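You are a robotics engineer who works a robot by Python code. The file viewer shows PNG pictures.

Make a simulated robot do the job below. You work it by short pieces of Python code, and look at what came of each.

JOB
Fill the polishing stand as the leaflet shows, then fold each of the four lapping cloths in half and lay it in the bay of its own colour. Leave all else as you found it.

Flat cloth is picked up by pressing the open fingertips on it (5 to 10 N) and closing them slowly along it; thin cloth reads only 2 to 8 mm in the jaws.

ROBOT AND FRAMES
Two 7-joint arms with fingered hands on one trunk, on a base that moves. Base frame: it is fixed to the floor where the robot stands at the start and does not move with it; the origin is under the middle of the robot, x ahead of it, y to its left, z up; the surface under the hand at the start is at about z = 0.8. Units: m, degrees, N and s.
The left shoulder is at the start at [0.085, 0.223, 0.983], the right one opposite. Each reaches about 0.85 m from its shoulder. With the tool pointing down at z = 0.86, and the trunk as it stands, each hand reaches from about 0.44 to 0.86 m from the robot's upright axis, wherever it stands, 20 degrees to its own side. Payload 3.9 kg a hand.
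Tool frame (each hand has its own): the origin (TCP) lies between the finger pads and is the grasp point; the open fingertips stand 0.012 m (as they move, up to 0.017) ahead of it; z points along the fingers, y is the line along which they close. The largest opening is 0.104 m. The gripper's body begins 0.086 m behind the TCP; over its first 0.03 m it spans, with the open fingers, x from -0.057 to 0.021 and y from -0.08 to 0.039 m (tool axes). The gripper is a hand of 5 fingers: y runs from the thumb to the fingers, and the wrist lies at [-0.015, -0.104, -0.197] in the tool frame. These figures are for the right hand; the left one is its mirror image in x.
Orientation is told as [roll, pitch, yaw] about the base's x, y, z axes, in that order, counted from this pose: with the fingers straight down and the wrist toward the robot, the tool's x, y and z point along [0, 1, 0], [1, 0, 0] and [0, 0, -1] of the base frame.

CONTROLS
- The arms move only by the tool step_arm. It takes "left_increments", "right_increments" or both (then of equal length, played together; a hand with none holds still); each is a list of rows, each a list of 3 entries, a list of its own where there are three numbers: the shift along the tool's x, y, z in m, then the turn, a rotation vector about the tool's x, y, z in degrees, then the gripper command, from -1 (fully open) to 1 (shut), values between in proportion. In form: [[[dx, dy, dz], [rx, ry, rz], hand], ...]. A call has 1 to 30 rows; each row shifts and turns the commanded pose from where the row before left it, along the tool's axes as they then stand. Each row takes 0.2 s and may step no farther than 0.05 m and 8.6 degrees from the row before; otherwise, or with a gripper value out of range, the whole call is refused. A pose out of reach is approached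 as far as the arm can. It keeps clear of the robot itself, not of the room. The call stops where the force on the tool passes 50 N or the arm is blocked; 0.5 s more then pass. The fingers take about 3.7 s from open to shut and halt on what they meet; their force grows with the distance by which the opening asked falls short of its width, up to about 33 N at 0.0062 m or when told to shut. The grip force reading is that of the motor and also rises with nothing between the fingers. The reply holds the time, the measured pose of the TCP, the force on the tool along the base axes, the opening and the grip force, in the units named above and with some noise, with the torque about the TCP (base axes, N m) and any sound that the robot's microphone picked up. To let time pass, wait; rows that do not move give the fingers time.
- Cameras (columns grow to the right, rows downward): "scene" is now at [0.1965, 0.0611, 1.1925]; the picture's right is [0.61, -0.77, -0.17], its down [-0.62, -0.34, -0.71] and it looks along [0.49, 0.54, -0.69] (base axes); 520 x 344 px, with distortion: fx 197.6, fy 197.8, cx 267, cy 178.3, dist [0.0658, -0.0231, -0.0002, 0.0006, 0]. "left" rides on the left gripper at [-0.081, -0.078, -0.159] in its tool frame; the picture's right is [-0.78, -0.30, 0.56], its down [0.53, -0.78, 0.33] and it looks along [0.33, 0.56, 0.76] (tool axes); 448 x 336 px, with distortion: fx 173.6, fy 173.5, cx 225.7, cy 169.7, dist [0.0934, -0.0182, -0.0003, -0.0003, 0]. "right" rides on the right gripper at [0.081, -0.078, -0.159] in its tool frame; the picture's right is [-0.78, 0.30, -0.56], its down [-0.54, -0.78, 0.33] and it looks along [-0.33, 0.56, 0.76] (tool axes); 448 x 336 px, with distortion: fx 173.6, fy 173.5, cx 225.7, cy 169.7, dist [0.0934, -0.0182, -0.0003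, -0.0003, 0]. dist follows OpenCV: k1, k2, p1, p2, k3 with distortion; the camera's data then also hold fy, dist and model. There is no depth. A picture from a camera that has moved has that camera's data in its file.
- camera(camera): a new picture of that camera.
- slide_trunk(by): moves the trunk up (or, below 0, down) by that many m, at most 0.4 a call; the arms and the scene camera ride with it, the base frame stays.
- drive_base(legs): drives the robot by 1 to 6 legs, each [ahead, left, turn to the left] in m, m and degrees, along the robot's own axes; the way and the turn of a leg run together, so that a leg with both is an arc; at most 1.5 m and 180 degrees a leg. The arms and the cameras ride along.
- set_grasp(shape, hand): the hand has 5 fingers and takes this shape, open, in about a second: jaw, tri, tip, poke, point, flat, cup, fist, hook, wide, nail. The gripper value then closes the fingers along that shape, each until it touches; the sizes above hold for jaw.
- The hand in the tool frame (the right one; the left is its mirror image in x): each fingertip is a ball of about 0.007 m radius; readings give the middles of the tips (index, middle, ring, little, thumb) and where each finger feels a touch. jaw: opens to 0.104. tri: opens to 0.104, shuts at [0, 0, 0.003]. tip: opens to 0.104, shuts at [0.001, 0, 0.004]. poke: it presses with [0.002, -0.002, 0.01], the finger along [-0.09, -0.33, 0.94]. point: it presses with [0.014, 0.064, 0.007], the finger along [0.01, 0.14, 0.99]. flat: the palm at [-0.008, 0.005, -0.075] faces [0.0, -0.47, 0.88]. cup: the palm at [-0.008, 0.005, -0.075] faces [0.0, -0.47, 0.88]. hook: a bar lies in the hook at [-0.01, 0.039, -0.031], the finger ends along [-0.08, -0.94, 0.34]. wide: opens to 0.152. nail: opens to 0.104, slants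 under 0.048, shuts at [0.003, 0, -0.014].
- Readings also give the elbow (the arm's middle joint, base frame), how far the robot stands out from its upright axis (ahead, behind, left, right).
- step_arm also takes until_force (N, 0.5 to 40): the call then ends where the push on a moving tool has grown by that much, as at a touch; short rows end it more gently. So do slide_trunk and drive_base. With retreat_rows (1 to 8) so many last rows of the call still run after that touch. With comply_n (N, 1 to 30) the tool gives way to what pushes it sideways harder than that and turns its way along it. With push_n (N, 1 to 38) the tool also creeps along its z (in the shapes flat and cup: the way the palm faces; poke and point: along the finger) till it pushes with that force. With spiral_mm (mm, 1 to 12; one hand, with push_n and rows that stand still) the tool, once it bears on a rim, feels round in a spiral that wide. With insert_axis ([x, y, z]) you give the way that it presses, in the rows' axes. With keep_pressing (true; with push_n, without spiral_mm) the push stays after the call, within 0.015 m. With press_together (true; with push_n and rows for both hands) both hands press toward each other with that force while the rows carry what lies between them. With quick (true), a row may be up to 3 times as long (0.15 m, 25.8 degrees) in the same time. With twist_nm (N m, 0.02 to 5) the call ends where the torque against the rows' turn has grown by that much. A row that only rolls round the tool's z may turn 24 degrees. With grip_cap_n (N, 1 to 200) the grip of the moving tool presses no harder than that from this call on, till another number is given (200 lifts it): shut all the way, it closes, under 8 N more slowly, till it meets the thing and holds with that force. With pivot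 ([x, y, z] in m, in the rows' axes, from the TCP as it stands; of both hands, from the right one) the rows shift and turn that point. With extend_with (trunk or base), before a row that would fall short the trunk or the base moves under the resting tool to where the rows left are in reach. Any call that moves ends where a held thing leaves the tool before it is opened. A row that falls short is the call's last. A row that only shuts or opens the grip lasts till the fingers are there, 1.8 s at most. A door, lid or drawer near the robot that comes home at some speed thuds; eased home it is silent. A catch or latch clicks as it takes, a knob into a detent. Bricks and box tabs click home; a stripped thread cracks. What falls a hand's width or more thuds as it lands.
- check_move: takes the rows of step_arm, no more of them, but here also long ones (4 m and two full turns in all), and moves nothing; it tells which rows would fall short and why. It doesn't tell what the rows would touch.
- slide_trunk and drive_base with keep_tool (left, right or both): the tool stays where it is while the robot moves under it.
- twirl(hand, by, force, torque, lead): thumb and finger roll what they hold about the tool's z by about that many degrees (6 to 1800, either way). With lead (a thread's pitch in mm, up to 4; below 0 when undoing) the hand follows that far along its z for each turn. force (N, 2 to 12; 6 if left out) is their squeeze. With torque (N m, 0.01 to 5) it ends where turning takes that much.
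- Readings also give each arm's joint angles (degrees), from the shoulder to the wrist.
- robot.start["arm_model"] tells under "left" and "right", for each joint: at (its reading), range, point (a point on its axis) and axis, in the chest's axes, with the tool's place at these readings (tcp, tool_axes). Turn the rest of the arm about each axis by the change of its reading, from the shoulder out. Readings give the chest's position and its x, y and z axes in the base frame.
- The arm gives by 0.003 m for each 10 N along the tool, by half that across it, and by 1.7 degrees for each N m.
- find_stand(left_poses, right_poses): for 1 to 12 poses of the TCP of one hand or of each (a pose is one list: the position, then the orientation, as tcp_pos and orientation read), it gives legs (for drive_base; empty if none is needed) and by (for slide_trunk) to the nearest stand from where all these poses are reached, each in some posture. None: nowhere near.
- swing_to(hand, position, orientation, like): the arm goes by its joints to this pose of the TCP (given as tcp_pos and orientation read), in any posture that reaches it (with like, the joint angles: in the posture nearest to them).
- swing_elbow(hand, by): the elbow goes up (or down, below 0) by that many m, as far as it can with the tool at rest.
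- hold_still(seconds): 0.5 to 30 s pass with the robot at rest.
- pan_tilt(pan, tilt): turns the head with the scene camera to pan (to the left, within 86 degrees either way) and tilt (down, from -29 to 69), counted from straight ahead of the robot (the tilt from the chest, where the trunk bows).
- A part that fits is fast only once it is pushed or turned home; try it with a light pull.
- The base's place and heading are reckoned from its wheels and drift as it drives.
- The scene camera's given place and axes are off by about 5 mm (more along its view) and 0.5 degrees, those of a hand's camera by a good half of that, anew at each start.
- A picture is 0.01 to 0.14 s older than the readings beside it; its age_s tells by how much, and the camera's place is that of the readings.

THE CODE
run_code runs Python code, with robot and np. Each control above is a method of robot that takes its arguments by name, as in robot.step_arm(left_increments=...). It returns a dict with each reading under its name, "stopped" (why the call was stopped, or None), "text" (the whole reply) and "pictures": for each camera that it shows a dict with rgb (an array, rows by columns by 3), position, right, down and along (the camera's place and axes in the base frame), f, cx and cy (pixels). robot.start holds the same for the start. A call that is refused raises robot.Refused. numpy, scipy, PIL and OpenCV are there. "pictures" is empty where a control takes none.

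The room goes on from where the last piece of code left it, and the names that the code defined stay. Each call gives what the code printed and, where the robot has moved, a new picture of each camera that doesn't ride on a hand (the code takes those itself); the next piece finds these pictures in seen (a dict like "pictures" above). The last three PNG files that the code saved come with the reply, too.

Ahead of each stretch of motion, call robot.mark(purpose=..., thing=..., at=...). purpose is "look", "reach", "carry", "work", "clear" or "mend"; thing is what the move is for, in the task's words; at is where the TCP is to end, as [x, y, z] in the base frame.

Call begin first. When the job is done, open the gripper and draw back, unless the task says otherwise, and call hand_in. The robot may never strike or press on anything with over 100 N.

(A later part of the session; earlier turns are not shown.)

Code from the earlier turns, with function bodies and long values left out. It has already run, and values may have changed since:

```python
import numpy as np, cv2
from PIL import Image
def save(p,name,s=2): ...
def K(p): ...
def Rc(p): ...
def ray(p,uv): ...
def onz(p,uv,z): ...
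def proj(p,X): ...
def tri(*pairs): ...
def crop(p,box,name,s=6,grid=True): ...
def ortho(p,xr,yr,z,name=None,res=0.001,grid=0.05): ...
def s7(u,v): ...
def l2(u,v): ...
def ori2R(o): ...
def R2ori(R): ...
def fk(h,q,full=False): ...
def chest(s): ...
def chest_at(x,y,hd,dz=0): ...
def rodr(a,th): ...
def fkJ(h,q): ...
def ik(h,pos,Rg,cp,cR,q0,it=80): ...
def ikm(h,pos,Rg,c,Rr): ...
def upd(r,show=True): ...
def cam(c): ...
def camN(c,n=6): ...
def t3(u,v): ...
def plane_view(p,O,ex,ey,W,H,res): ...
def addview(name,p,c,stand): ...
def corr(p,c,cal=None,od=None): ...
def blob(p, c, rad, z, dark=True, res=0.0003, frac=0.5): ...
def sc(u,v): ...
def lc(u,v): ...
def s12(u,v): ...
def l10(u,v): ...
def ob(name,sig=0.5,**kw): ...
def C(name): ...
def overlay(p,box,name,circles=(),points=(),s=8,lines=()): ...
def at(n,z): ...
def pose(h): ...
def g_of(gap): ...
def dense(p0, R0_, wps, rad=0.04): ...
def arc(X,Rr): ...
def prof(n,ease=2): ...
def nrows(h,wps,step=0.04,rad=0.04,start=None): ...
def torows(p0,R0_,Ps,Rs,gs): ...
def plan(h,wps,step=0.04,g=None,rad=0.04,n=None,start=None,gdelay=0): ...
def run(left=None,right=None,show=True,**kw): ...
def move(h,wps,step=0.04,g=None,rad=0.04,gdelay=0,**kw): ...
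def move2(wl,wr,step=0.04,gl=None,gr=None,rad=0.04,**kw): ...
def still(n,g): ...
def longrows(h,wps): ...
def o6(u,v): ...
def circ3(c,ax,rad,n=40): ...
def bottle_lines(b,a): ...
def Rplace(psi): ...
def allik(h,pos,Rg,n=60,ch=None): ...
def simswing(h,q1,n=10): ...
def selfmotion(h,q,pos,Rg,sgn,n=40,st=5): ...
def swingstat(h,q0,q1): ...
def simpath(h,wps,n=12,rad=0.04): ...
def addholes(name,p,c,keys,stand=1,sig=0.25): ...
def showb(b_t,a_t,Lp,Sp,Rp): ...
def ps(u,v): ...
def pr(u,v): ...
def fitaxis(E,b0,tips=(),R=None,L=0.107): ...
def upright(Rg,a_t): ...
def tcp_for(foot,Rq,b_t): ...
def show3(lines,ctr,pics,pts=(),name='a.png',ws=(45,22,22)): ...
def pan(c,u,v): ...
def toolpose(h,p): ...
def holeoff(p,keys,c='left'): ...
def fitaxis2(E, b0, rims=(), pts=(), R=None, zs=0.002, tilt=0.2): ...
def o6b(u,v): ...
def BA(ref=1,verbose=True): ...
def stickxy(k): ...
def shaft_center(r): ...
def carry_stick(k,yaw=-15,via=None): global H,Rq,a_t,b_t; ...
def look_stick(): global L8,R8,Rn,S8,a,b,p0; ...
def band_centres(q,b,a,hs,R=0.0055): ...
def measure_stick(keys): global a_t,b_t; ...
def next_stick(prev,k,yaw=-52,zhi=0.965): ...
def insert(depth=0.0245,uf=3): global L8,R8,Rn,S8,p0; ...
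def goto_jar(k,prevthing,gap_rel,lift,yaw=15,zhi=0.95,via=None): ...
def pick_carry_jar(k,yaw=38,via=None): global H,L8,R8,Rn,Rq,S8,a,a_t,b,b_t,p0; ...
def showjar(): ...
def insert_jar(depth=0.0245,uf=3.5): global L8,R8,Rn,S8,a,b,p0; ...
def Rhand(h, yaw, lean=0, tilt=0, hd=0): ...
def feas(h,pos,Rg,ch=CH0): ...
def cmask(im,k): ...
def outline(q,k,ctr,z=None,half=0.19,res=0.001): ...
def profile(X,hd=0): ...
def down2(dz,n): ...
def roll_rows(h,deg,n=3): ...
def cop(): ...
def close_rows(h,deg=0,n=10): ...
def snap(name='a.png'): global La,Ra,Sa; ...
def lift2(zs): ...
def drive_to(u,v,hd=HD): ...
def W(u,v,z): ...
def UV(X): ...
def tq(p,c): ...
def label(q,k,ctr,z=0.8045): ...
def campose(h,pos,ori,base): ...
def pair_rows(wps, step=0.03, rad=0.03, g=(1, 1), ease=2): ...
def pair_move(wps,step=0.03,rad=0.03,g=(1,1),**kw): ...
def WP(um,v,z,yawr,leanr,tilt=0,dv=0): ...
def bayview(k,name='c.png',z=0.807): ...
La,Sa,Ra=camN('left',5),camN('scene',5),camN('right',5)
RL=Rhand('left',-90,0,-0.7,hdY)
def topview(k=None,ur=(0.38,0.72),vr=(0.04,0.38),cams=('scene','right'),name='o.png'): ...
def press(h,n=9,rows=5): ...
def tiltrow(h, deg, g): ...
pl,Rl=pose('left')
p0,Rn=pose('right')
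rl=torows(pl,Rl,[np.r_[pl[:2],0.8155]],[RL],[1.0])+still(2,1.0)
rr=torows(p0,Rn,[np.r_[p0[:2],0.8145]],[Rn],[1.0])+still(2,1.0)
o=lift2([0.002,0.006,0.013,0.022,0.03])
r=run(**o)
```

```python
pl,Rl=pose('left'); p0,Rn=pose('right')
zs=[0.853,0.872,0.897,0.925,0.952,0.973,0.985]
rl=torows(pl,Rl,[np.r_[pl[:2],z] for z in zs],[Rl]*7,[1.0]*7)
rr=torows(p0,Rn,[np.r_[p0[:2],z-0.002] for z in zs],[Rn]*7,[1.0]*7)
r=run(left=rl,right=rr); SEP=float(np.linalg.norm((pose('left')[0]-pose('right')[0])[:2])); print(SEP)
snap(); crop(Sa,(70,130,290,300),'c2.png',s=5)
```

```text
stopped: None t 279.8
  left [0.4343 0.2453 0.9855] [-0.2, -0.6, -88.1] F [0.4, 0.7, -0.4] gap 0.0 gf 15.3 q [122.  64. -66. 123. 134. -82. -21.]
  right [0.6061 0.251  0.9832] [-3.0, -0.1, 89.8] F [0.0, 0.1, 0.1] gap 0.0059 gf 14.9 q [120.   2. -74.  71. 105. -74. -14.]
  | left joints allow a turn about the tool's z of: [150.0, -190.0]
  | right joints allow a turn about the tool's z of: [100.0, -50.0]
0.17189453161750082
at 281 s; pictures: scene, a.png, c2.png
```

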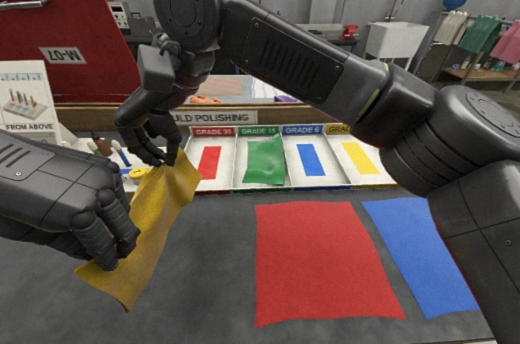

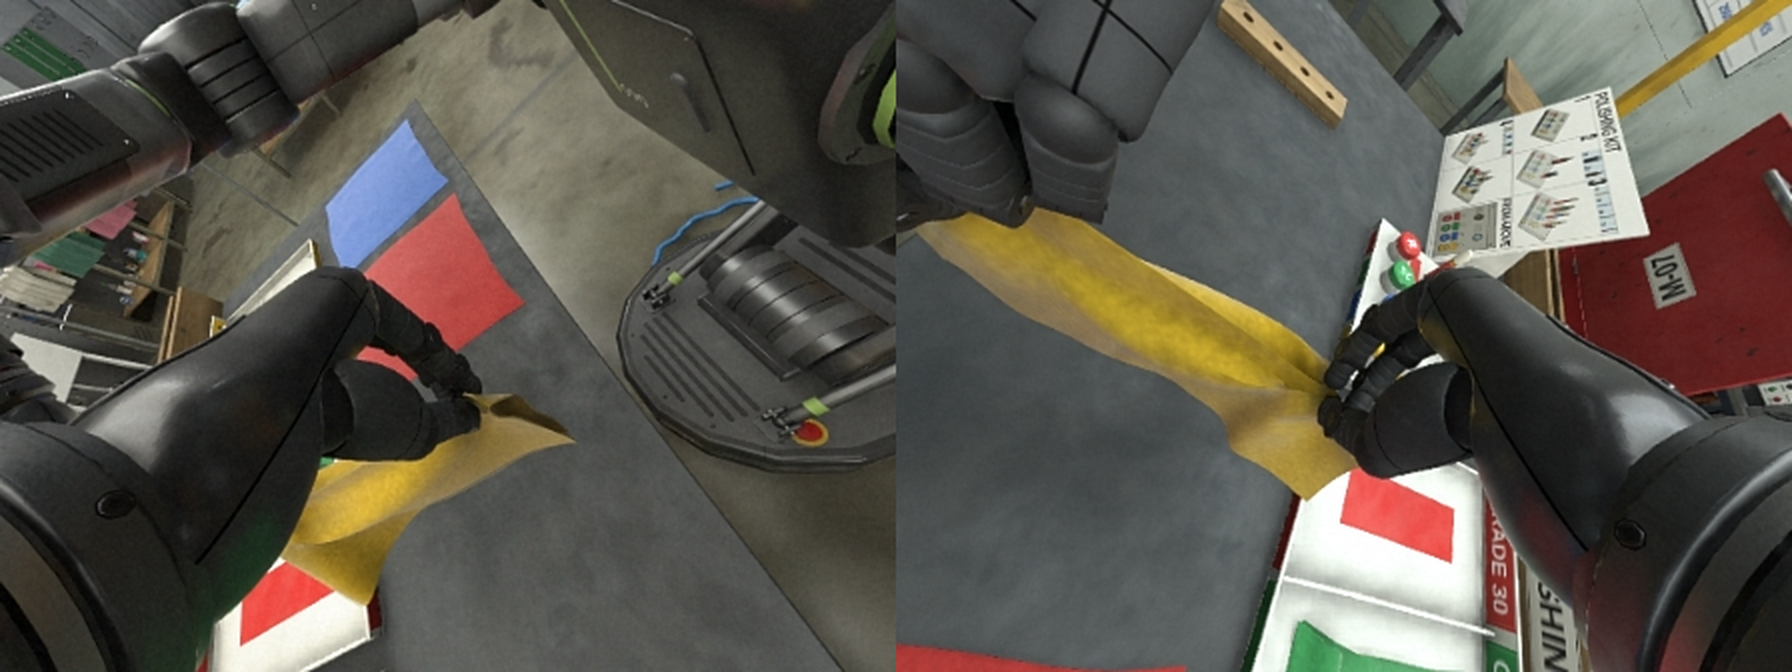

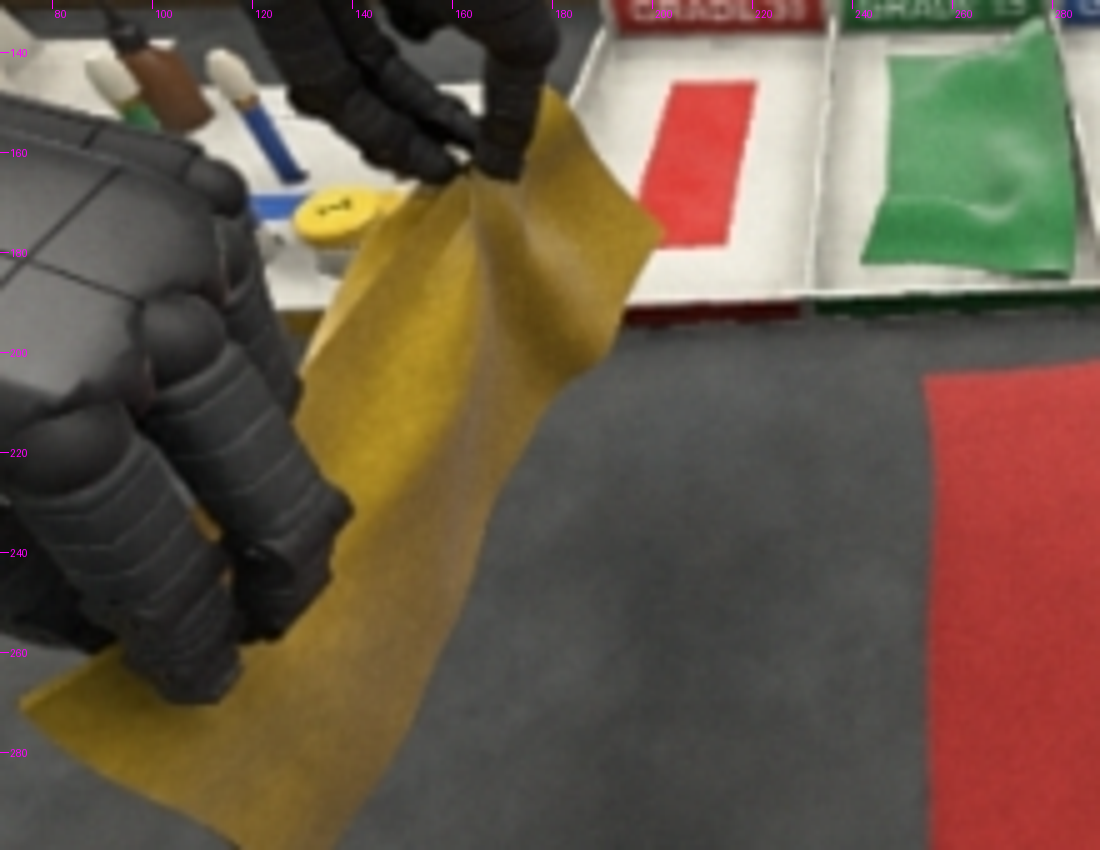

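```python
Lb,Sb,Rb=camN('left',4),camN('scene',4),camN('right',4)
ql,qs,qr=tq(Lb,'left'),tq(Sb,'scene'),tq(Rb,'right')
print('right layer far corner',tri((qs,(202,176.3)),(qr,(206,249))))
print('right layer bump',tri((qs,(190,202)),(qr,(167,226))))
print('right layer near corner',tri((qs,(128,311)),(ql,(272,209))))
print('fold near end',tri((qs,(73.5,270)),(ql,(245,204))))
for nm,q,px in (('left layer far corner',ql,(186,301)),('left layer near corner',ql,(287,220))):
    print(nm,[onz(q,px,z).round(3) for z in (0.865,0.875,0.885)])
print('fold far end',[onz(qs,(179.5,146.5),z).round(3) for z in (0.96,0.97,0.98,0.99)])
print(UV(pose('left')[0]),UV(pose('right')[0]))
crop(Lb,(130,170,310,320),'c1.png',s=6); crop(Rb,(100,120,260,270),'c2.png',s=6)
```

```text
right layer far corner (array([0.66055361, 0.16725178, 0.9099842 ]), [0.0017, 0.0017])
right layer bump (array([0.60169986, 0.18072687, 0.89532937]), [0.0035, 0.0035])
right layer near corner (array([0.4264962 , 0.21740704, 0.89848026]), [0.006, 0.006])
fold near end (array([0.43063943, 0.23127851, 0.99406084]), [0.0005, 0.0005])
left layer far corner [array([0.651, 0.265, 0.865]), array([0.641, 0.266, 0.875]), array([0.631, 0.267, 0.885])]
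left layer near corner [array([0.429, 0.23 , 0.865]), array([0.427, 0.233, 0.875]), array([0.425, 0.235, 0.885])]
fold far end [array([0.7  , 0.212, 0.96 ]), array([0.685, 0.205, 0.97 ]), array([0.669, 0.198, 0.98 ]), array([0.654, 0.191, 0.99 ])]
[0.45035333 0.21440722 0.9855    ] [0.62213245 0.20810918 0.9832    ]
at 281 s; pictures: c1.png, c2.png
```

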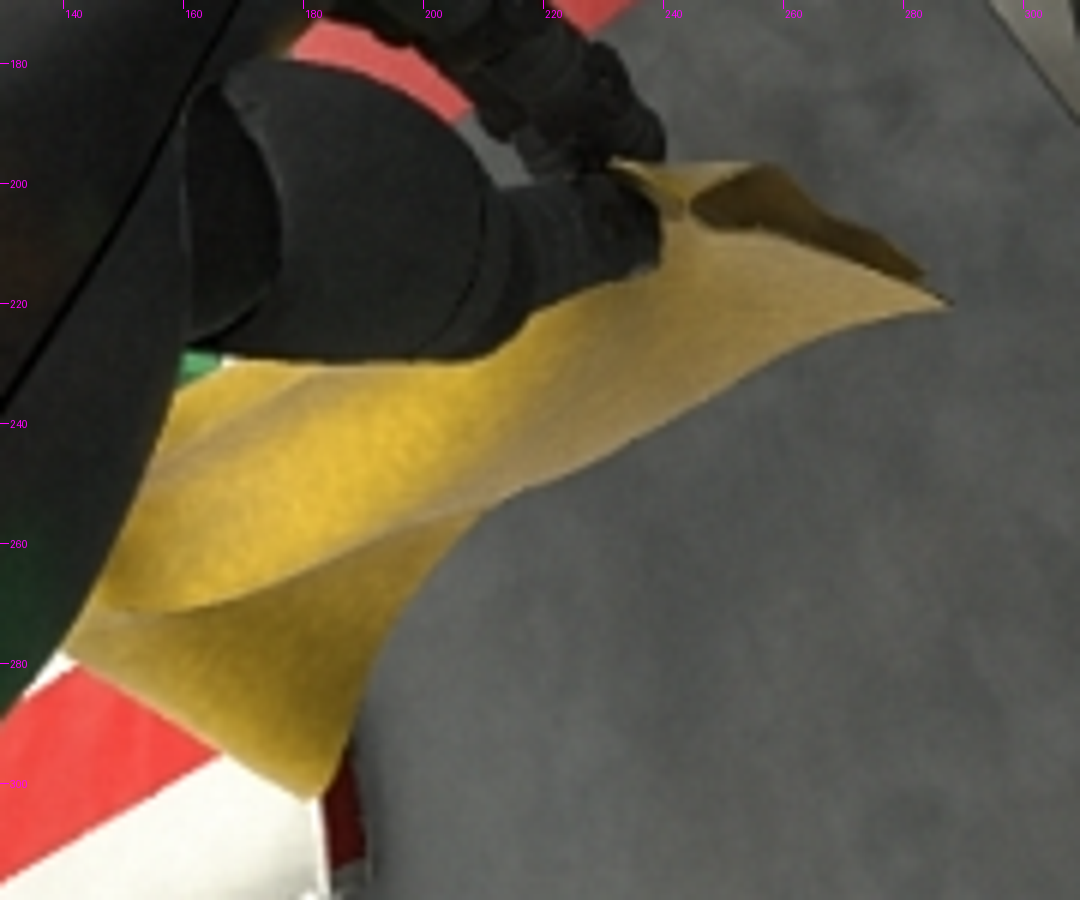

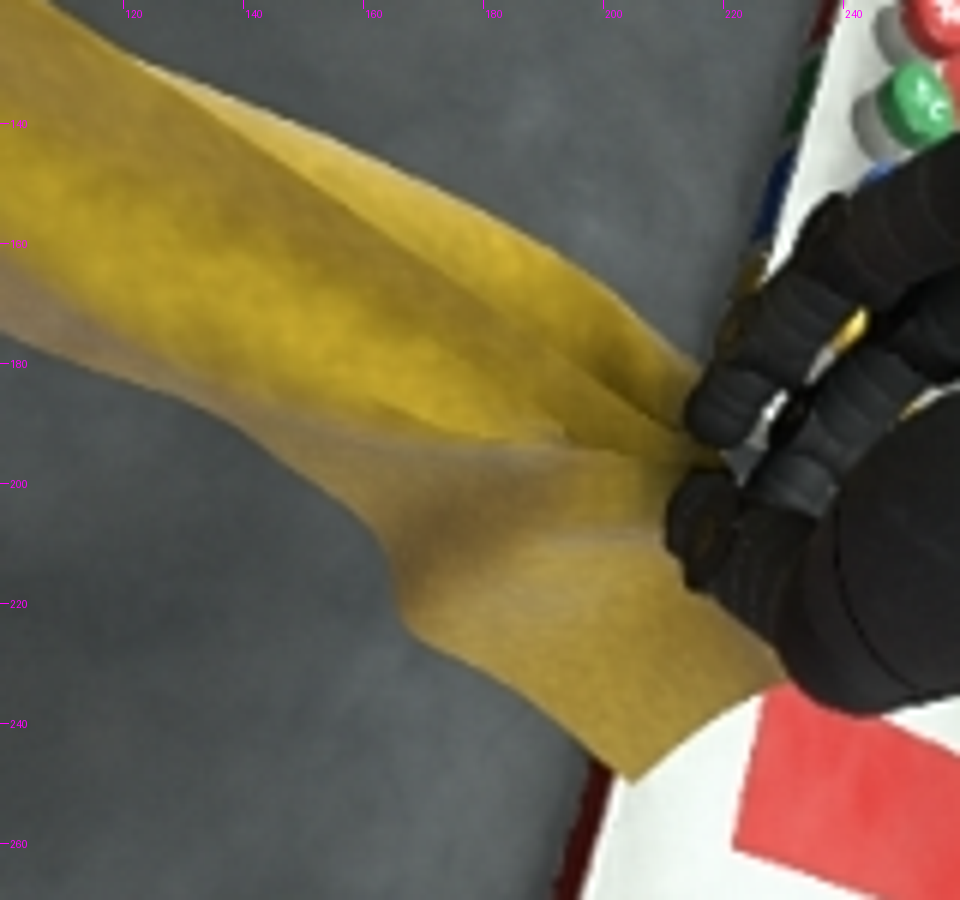

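```python
from PIL import ImageDraw
def marks(p,q,box,pts,name,s=6):
    crop(p,box,name,s=s); im=Image.open(name); d=ImageDraw.Draw(im)
    for lb,X in pts:
        x,y=proj(q,np.array(X,float)[None])[0]; x=(x-box[0]+.5)*s; y=(y-box[1]+.5)*s
        d.ellipse([x-4,y-4,x+4,y+4],outline=(0,255,255)); d.text((x+5,y-5),lb,fill=(0,255,255))
    im.save(name)
pts=[('%.3f'%z,onz(ql,(186,301),z)) for z in (0.85,0.865,0.88,0.895,0.91)]+[('P',[0.622,0.208,0.979]),('N',[0.4503,0.2144,0.981]),('Rc',[0.66,0.167,0.91]),('mir',[0.66,0.249,0.91])]
Lb,Sb,Rb=camN('left',10),camN('scene',10),camN('right',10)
marks(Sb,qs,(100,125,220,235),pts,'c1.png',9)
marks(Rb,qr,(120,130,270,265),pts,'c2.png',7)
marks(Lb,ql,(90,190,250,330),pts,'c3.png',7)
```

```text
Traceback (most recent call last):
  File "code110", line 10, in <module>
    marks(Sb,qs,(100,125,220,235),pts,'c1.png',9)
    ~~~~~^^^^^^^^^^^^^^^^^^^^^^^^^^^^^^^^^^^^^^^^
  File "code110", line 5, in marks
    x,y=proj(q,np.array(X,float)[None])[0]; x=(x-box[0]+.5)*s; y=(y-box[1]+.5)*s
    ^^^
TypeError: cannot unpack non-iterable numpy.float64 object
at 281 s; pictures: c1.png
```

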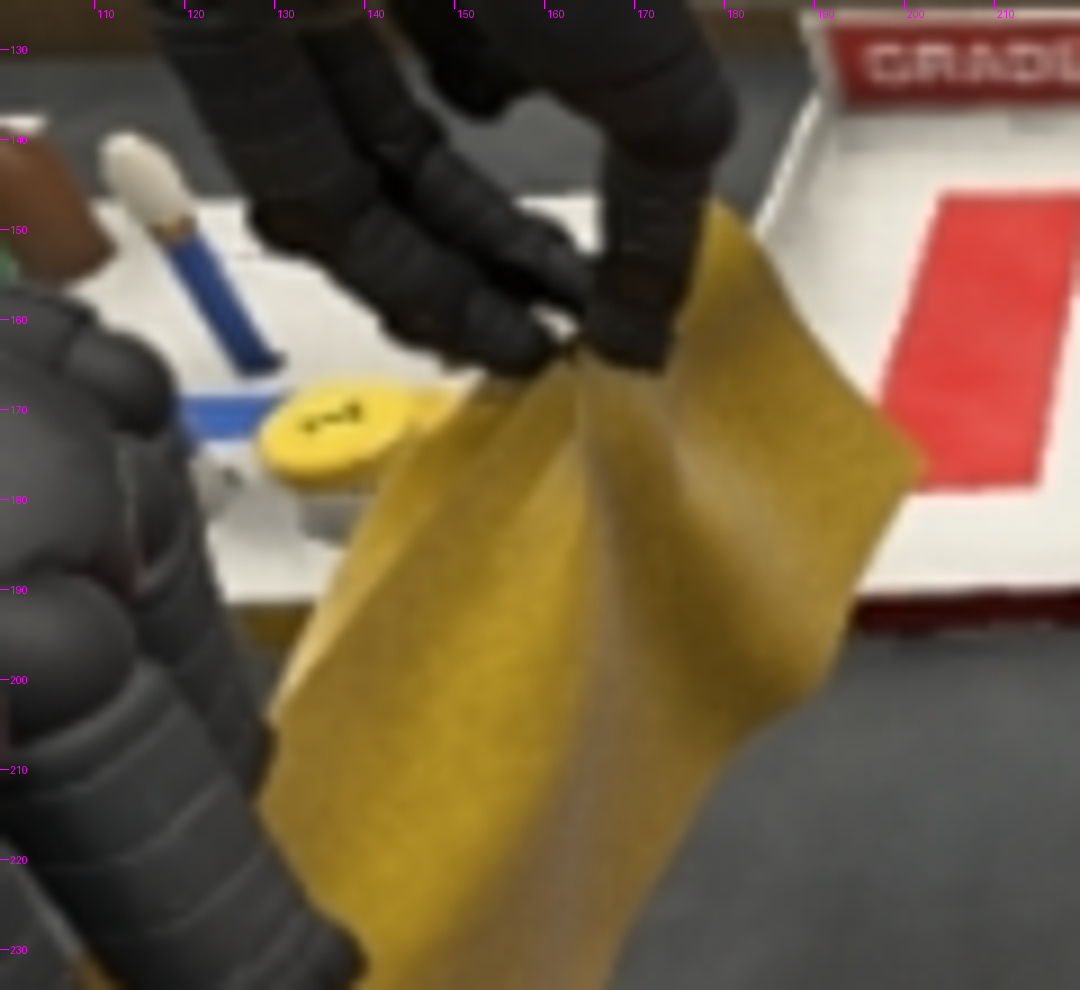

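```python
def marks(p,q,box,pts,name,s=6):
    crop(p,box,name,s=s); im=Image.open(name); d=ImageDraw.Draw(im)
    for lb,X in pts:
        x,y=np.ravel(proj(q,np.array(X,float)[None])); x=(x-box[0]+.5)*s; y=(y-box[1]+.5)*s
        d.ellipse([x-4,y-4,x+4,y+4],outline=(0,255,255)); d.text((x+5,y-5),lb,fill=(0,255,255))
    im.save(name)
marks(Sb,qs,(100,125,220,235),pts,'c1.png',9)
marks(Rb,qr,(120,130,270,265),pts,'c2.png',7)
marks(Lb,ql,(90,190,250,330),pts,'c3.png',7)
```

```text
at 281 s; pictures: c1.png, c2.png, c3.png
```

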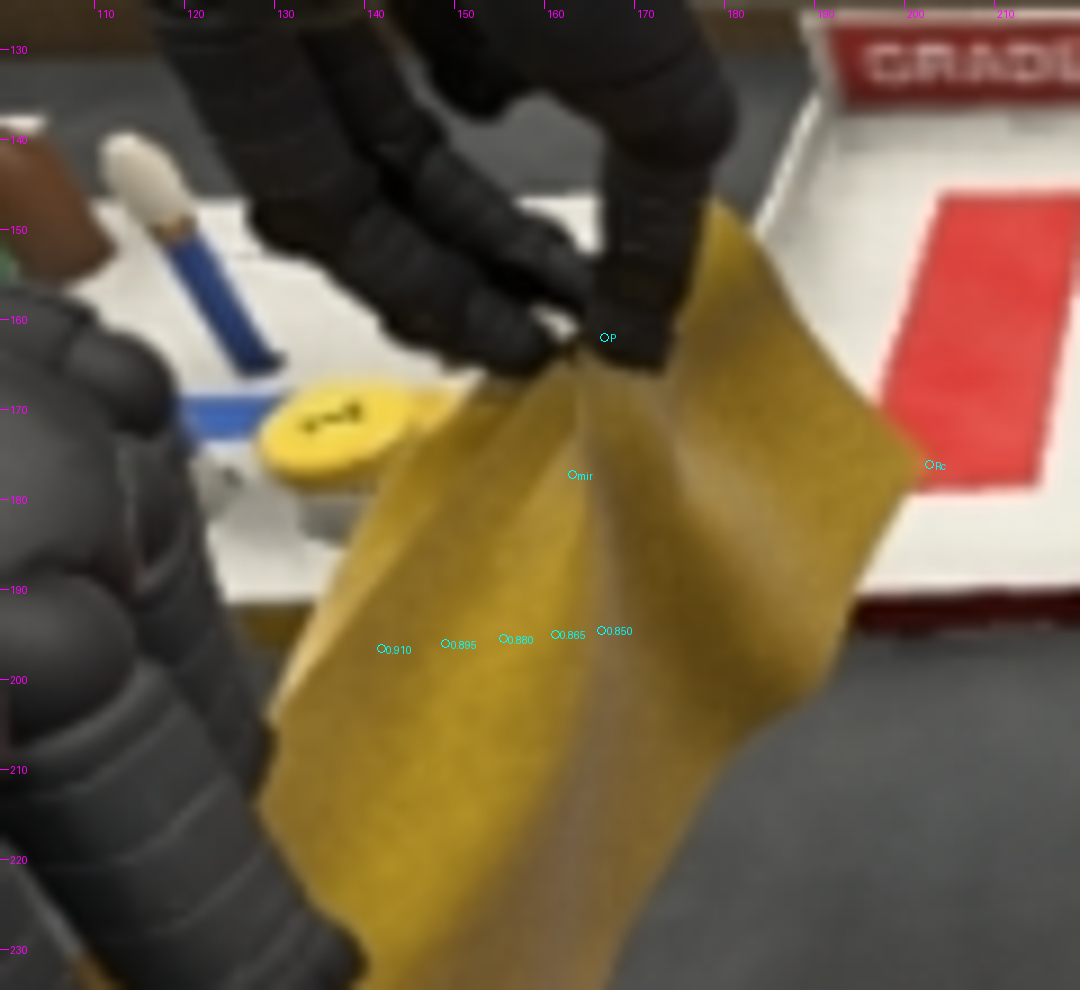

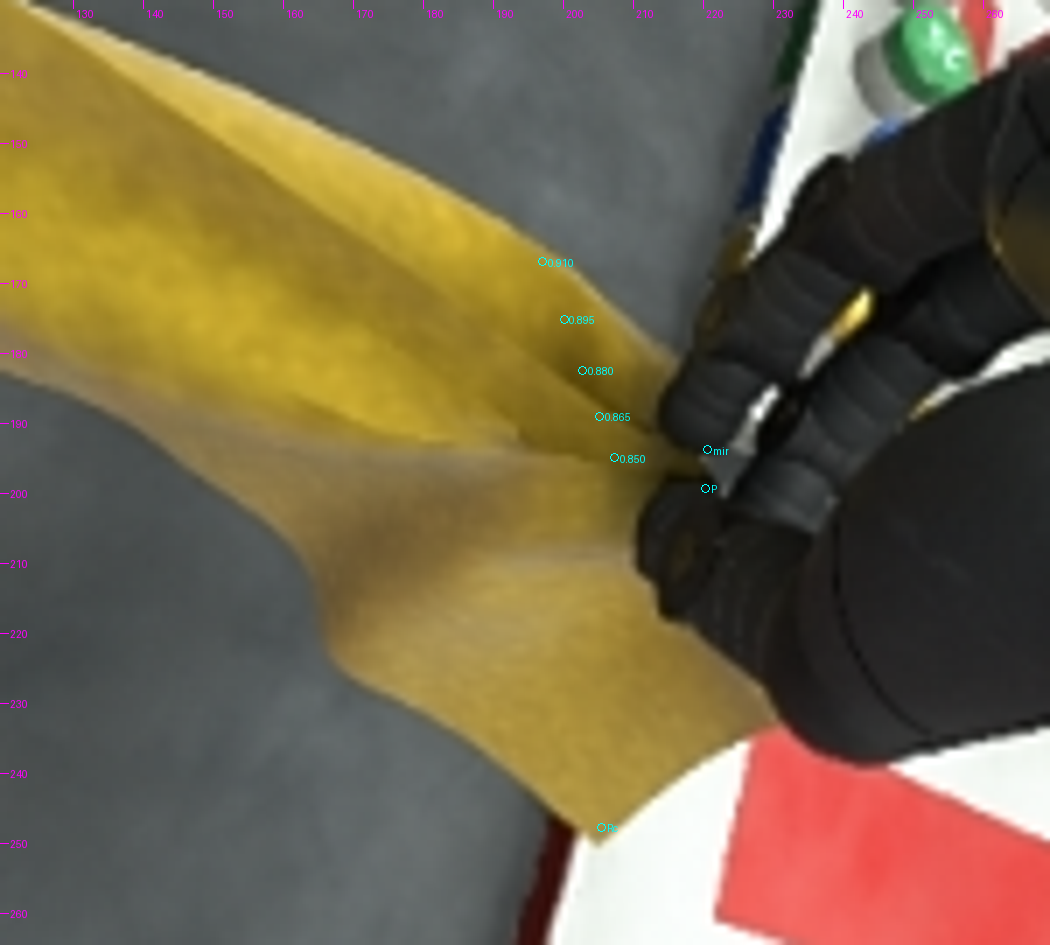

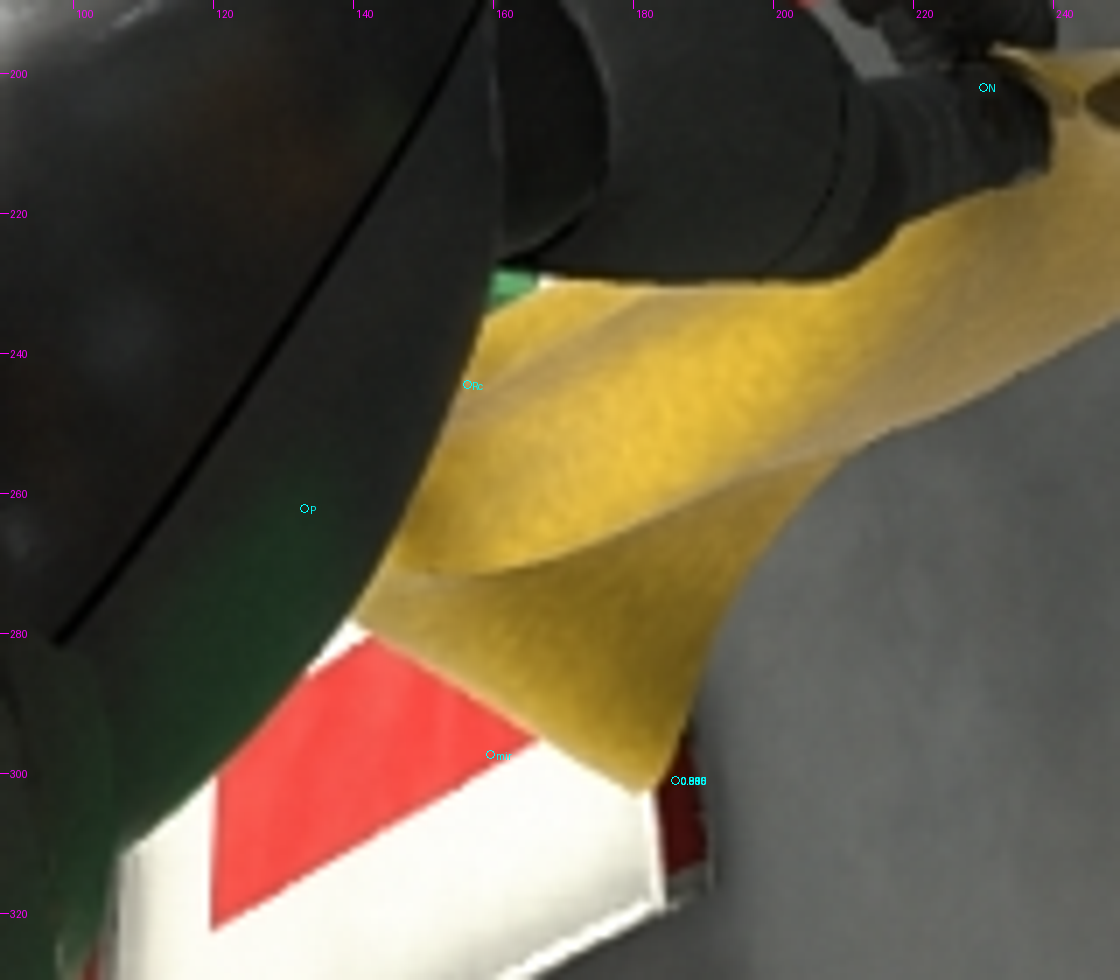

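```python
robot.mark(purpose='mend',thing='yellow lapping cloth',at=W(0.622,0.210,0.83).round(3).tolist())
RLn=pose('left')[1]; RRn=pose('right')[1]
wps=[(W(0.453,0.2144,0.945),RLn,W(0.622,0.208,0.91),RRn),(W(0.462,0.2144,0.89),RLn,W(0.622,0.210,0.83),RRn)]
r=pair_move(wps,step=0.022)
snap(); topview(cams=('scene','right','left'))
```

```text
stopped: None t 283.6
  left [0.4461 0.2458 0.8894] [-0.2, -0.6, -88.1] F [1.2, 0.6, -0.9] gap 0.0 gf 15.3 q [109.  68. -71. 131. 123. -72. -28.]
  right [0.6056 0.2532 0.8297] [-3.0, -0.1, 89.8] F [-0.8, 0.1, 0.9] gap 0.0059 gf 15.1 q [107.   5. -84.  82.  95. -59. -12.]
  | left joints allow a turn about the tool's z of: [170.0, -40.0]
  | right joints allow a turn about the tool's z of: [60.0, -70.0]
at 284 s; pictures: scene, a.png, t.png, o.png
```

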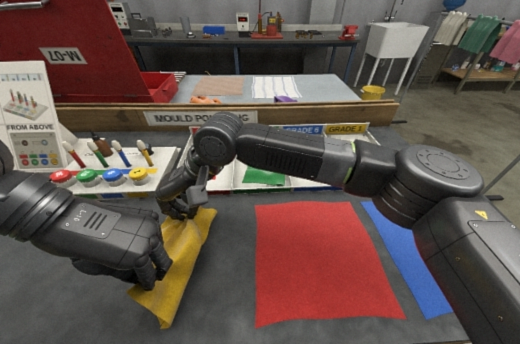

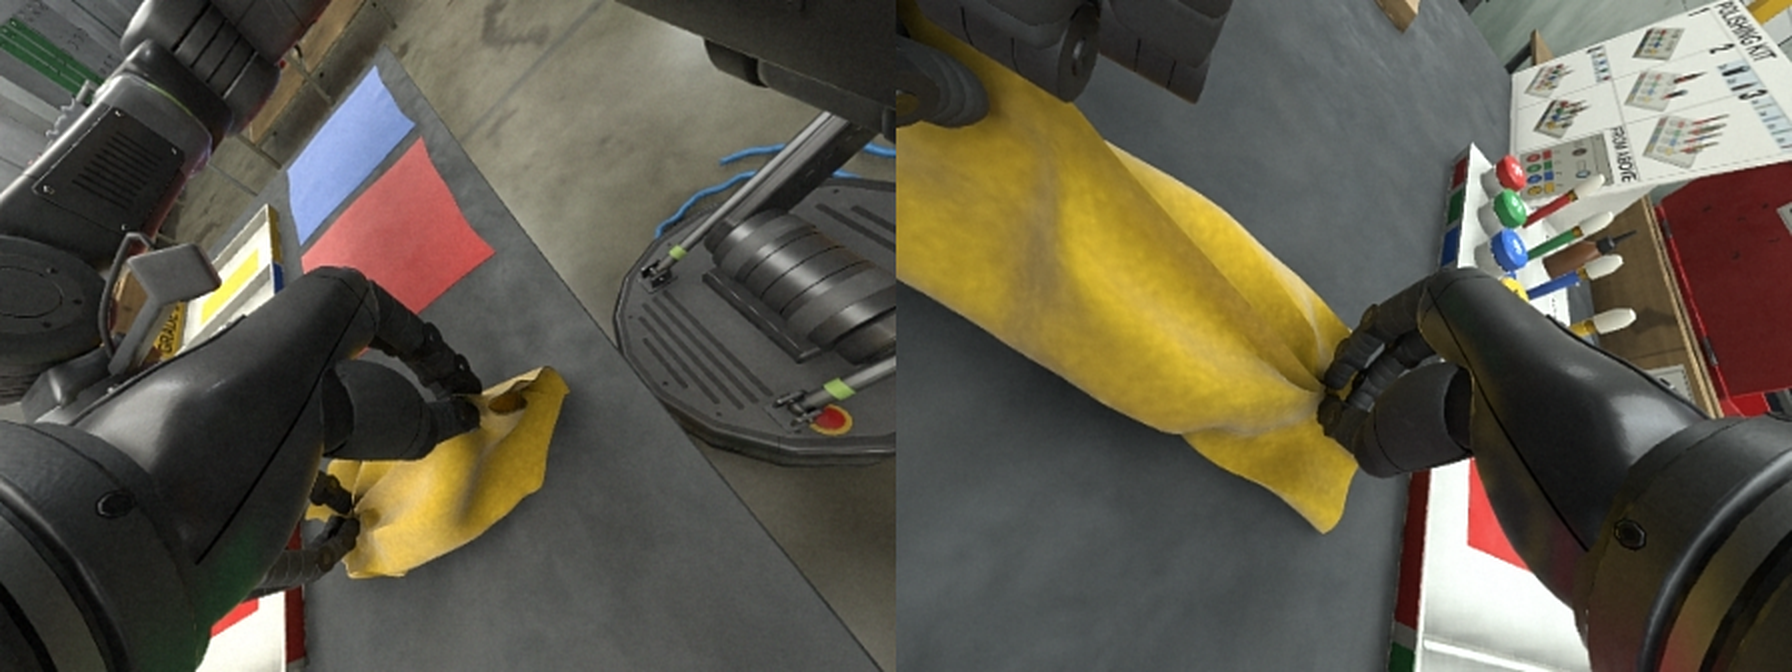

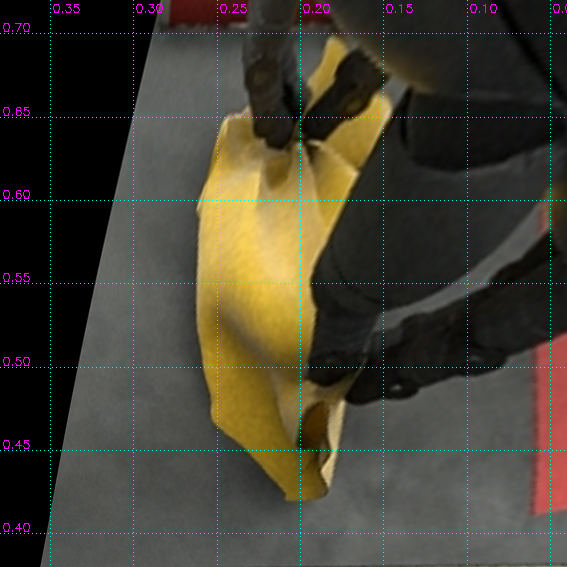

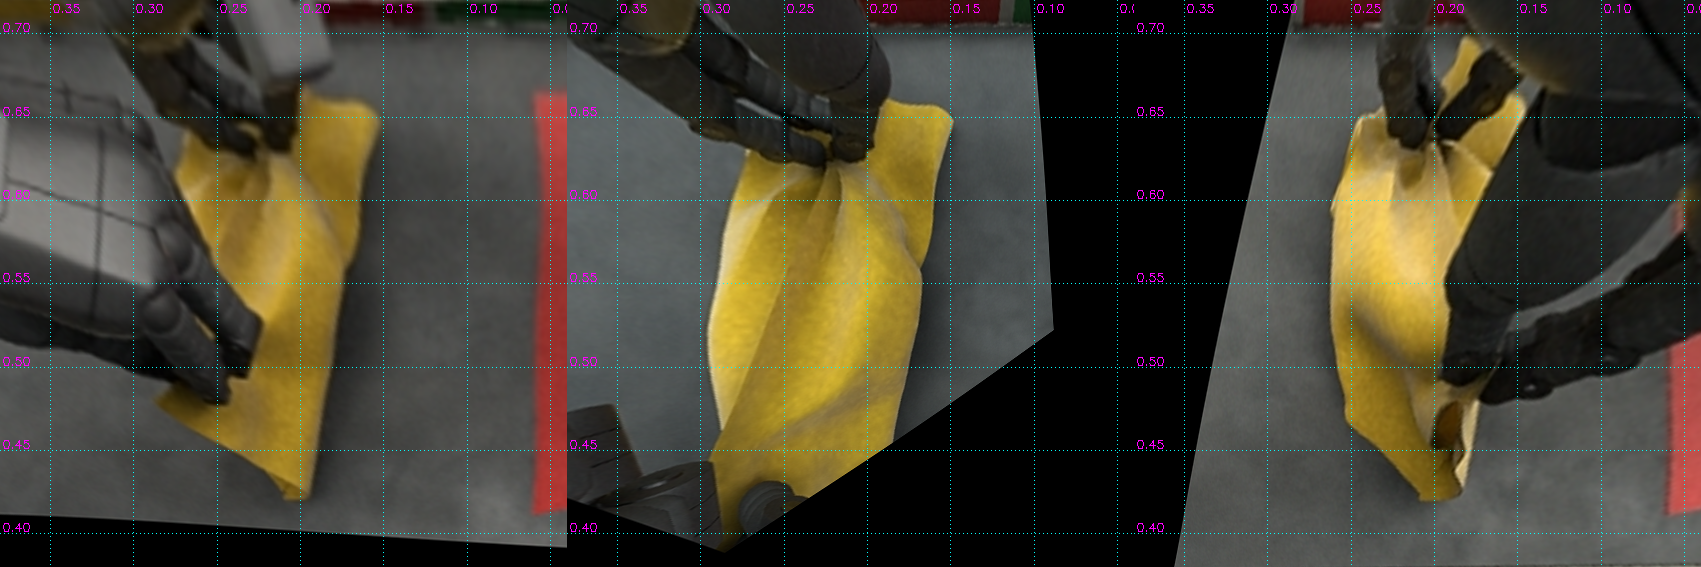

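```python
p0,Rn=pose('right'); g2=g_of(0.04)
r=run(right=still(1,g2)+torows(p0,Rn,[p0+[0,0,0.008],p0+[0,0,0.02],p0+[0,0,0.028]],[Rn]*3,[g2]*3))
snap(); Lb,Sb,Rb=camN('left',6),camN('scene',6),camN('right',6)
crop(Rb,(60,60,280,290),'c1.png',s=5); crop(Lb,(130,190,290,320),'c2.png',s=7)
```

```text
stopped: None t 286.0
  right [0.6057 0.253  0.8575] [-3.0, -0.1, 89.8] F [0.5, 0.1, 0.0] gap 0.0409 gf 0.1 q [109.   5. -82.  81.  96. -62. -12.]
  | right joints allow a turn about the tool's z of: [80.0, -60.0]
at 286 s; pictures: scene, a.png, c1.png, c2.png
```

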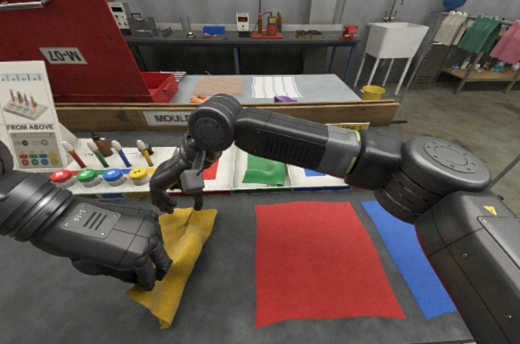

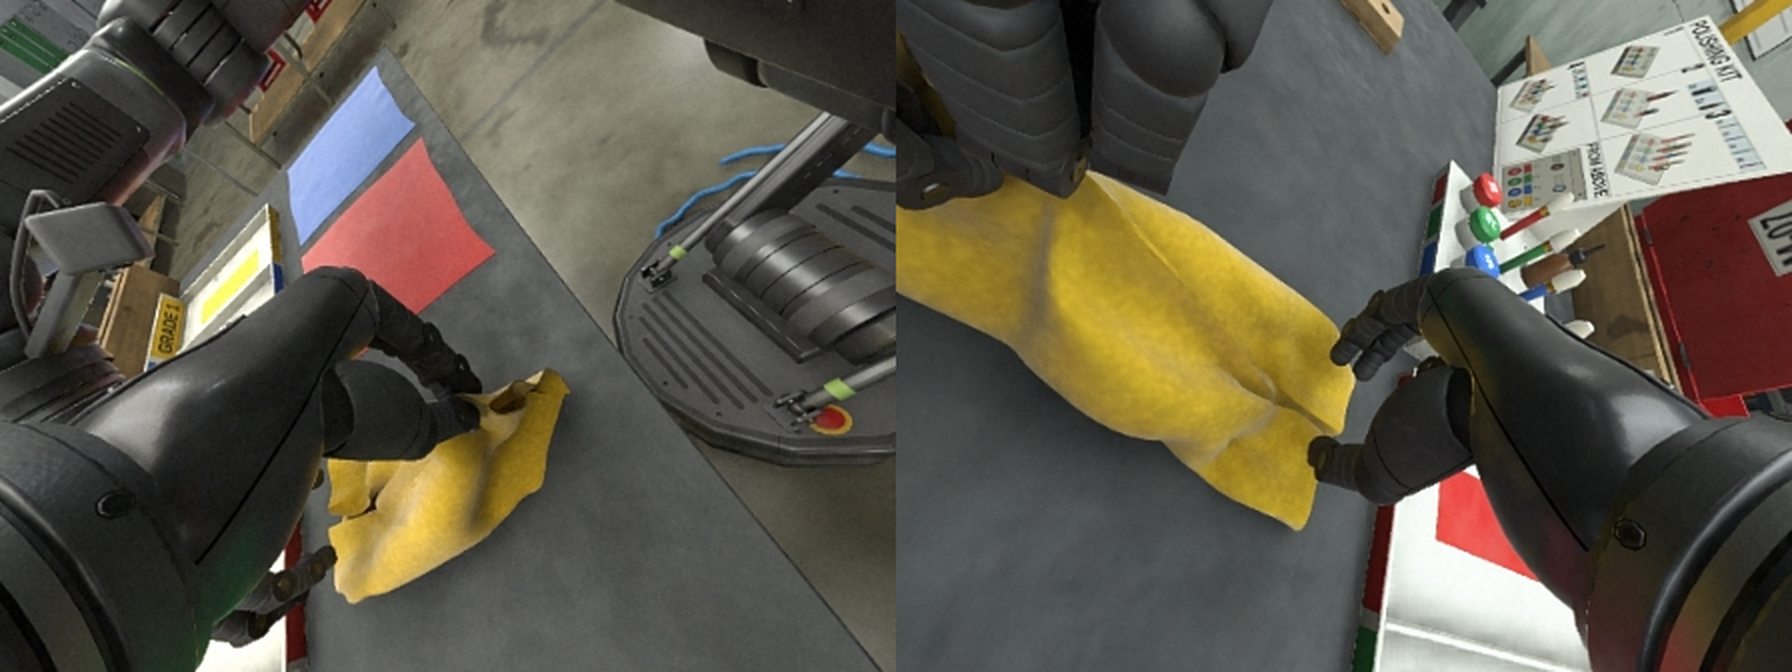

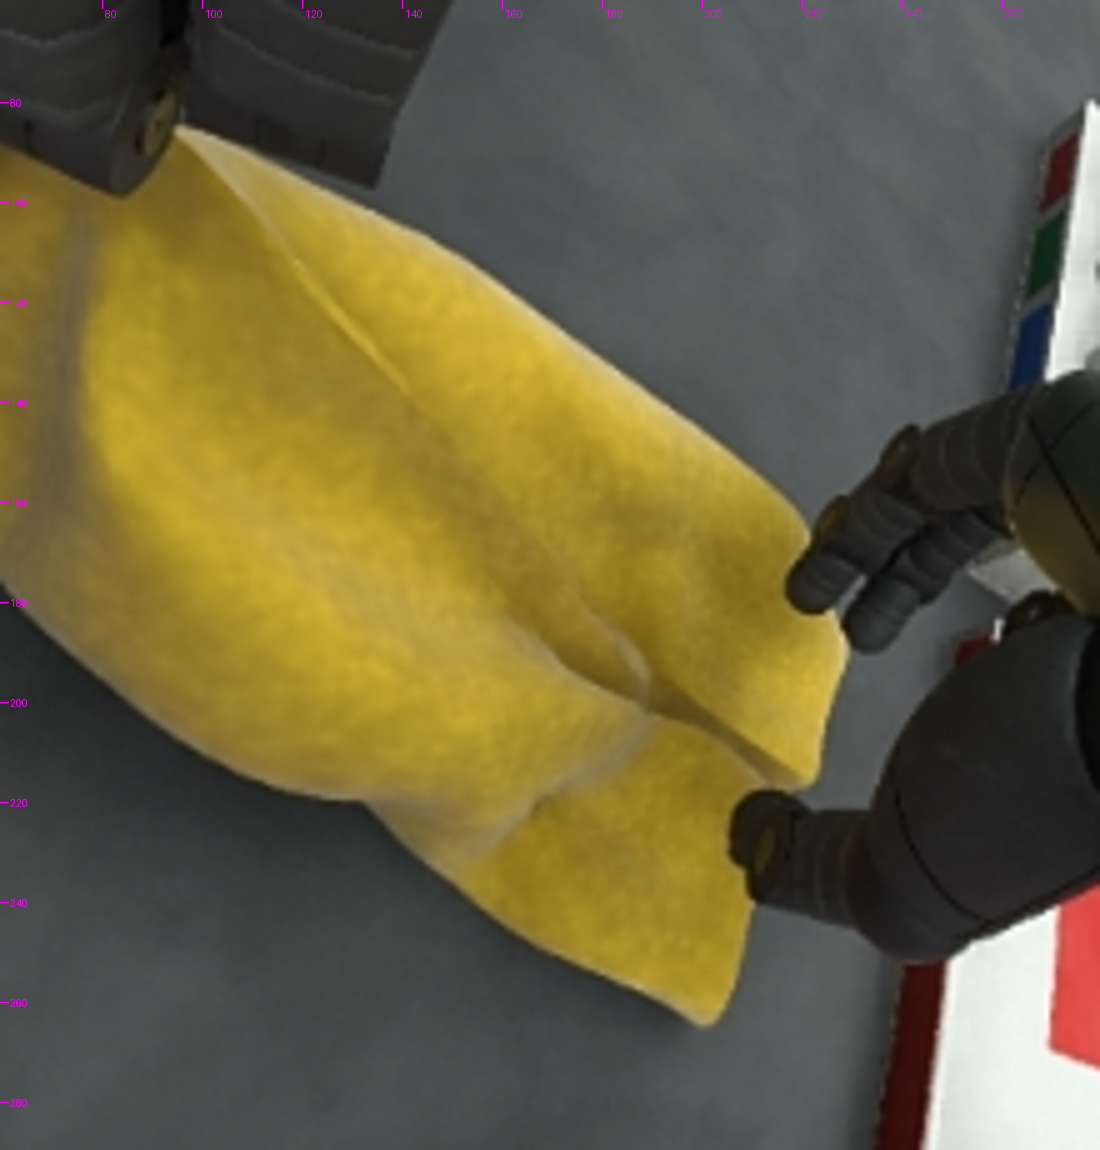

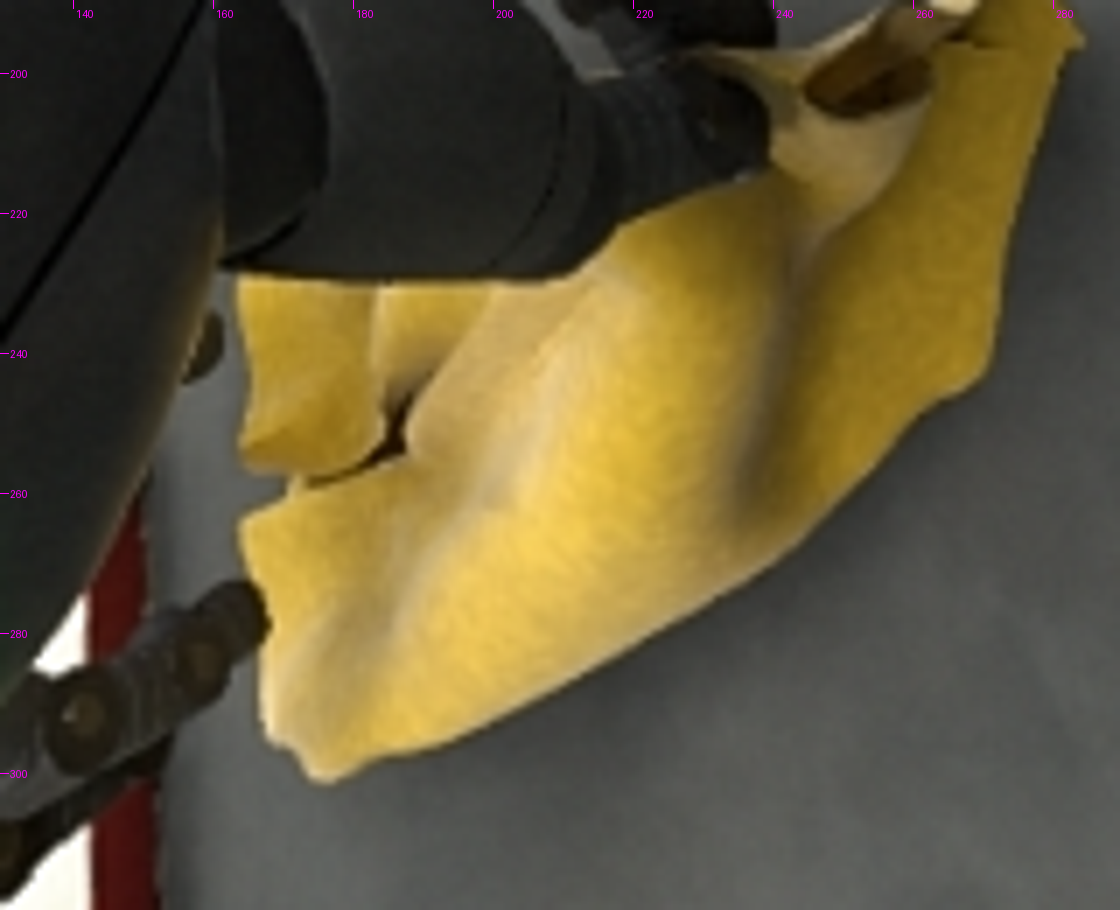

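```python
ql,qs,qr=tq(Lb,'left'),tq(Sb,'scene'),tq(Rb,'right')
print('main far end',tri((qr,(222,215)),(ql,(164,263))))
print('main kink',tri((qr,(189,196)),(ql,(187.5,253))))
print('second far end',tri((qr,(213,216)),(ql,(164,254))))
print('second kink',tri((qr,(191,202)),(ql,(184,252))))
def curve_match(qa,A,qb,B):
    B=np.array(B,float); t=np.linspace(0,len(B)-1,300); Bd=np.c_[np.interp(t,range(len(B)),B[:,0]),np.interp(t,range(len(B)),B[:,1])]
    for a in A:
        res=[tri((qa,a),(qb,b)) for b in Bd]; i=np.argmin([sum(e) for _,e in res]); print(a,Bd[i].round(0),res[i][0].round(4),res[i][1])
curve_match(ql,[(188,250),(192,243),(196,237),(200,231)],qr,[(97,86),(110,102),(122,117),(141,138),(160,162),(176,180),(186,190),(189,198)])
crop(Sb,(140,195,225,290),'c1.png',s=11)
print(UV(pose('left')[0]),UV(pose('right')[0]))
```

```text
main far end (array([0.65040562, 0.20697346, 0.81940486]), [0.0001, 0.0001])
main kink (array([0.59979891, 0.21203677, 0.81512858]), [0.0001, 0.0001])
second far end (array([0.63305511, 0.19802157, 0.83068297]), [0.0016, 0.0016])
second kink (array([0.60598928, 0.20708892, 0.8148274 ]), [0.0011, 0.0011])
(188, 250) [184. 188.] [0.5866 0.213  0.8274] [0.0, 0.0]
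(192, 243) [170. 173.] [0.5618 0.2136 0.8439] [0.0, 0.0]
(196, 237) [156. 156.] [0.5408 0.2154 0.858 ] [0.0, 0.0]
(200, 231) [139. 135.] [0.5212 0.2175 0.872 ] [0.0, 0.0]
[0.46215946 0.21408288 0.8896    ] [0.62187293 0.21013221 0.8575    ]
at 286 s; pictures: c1.png
```

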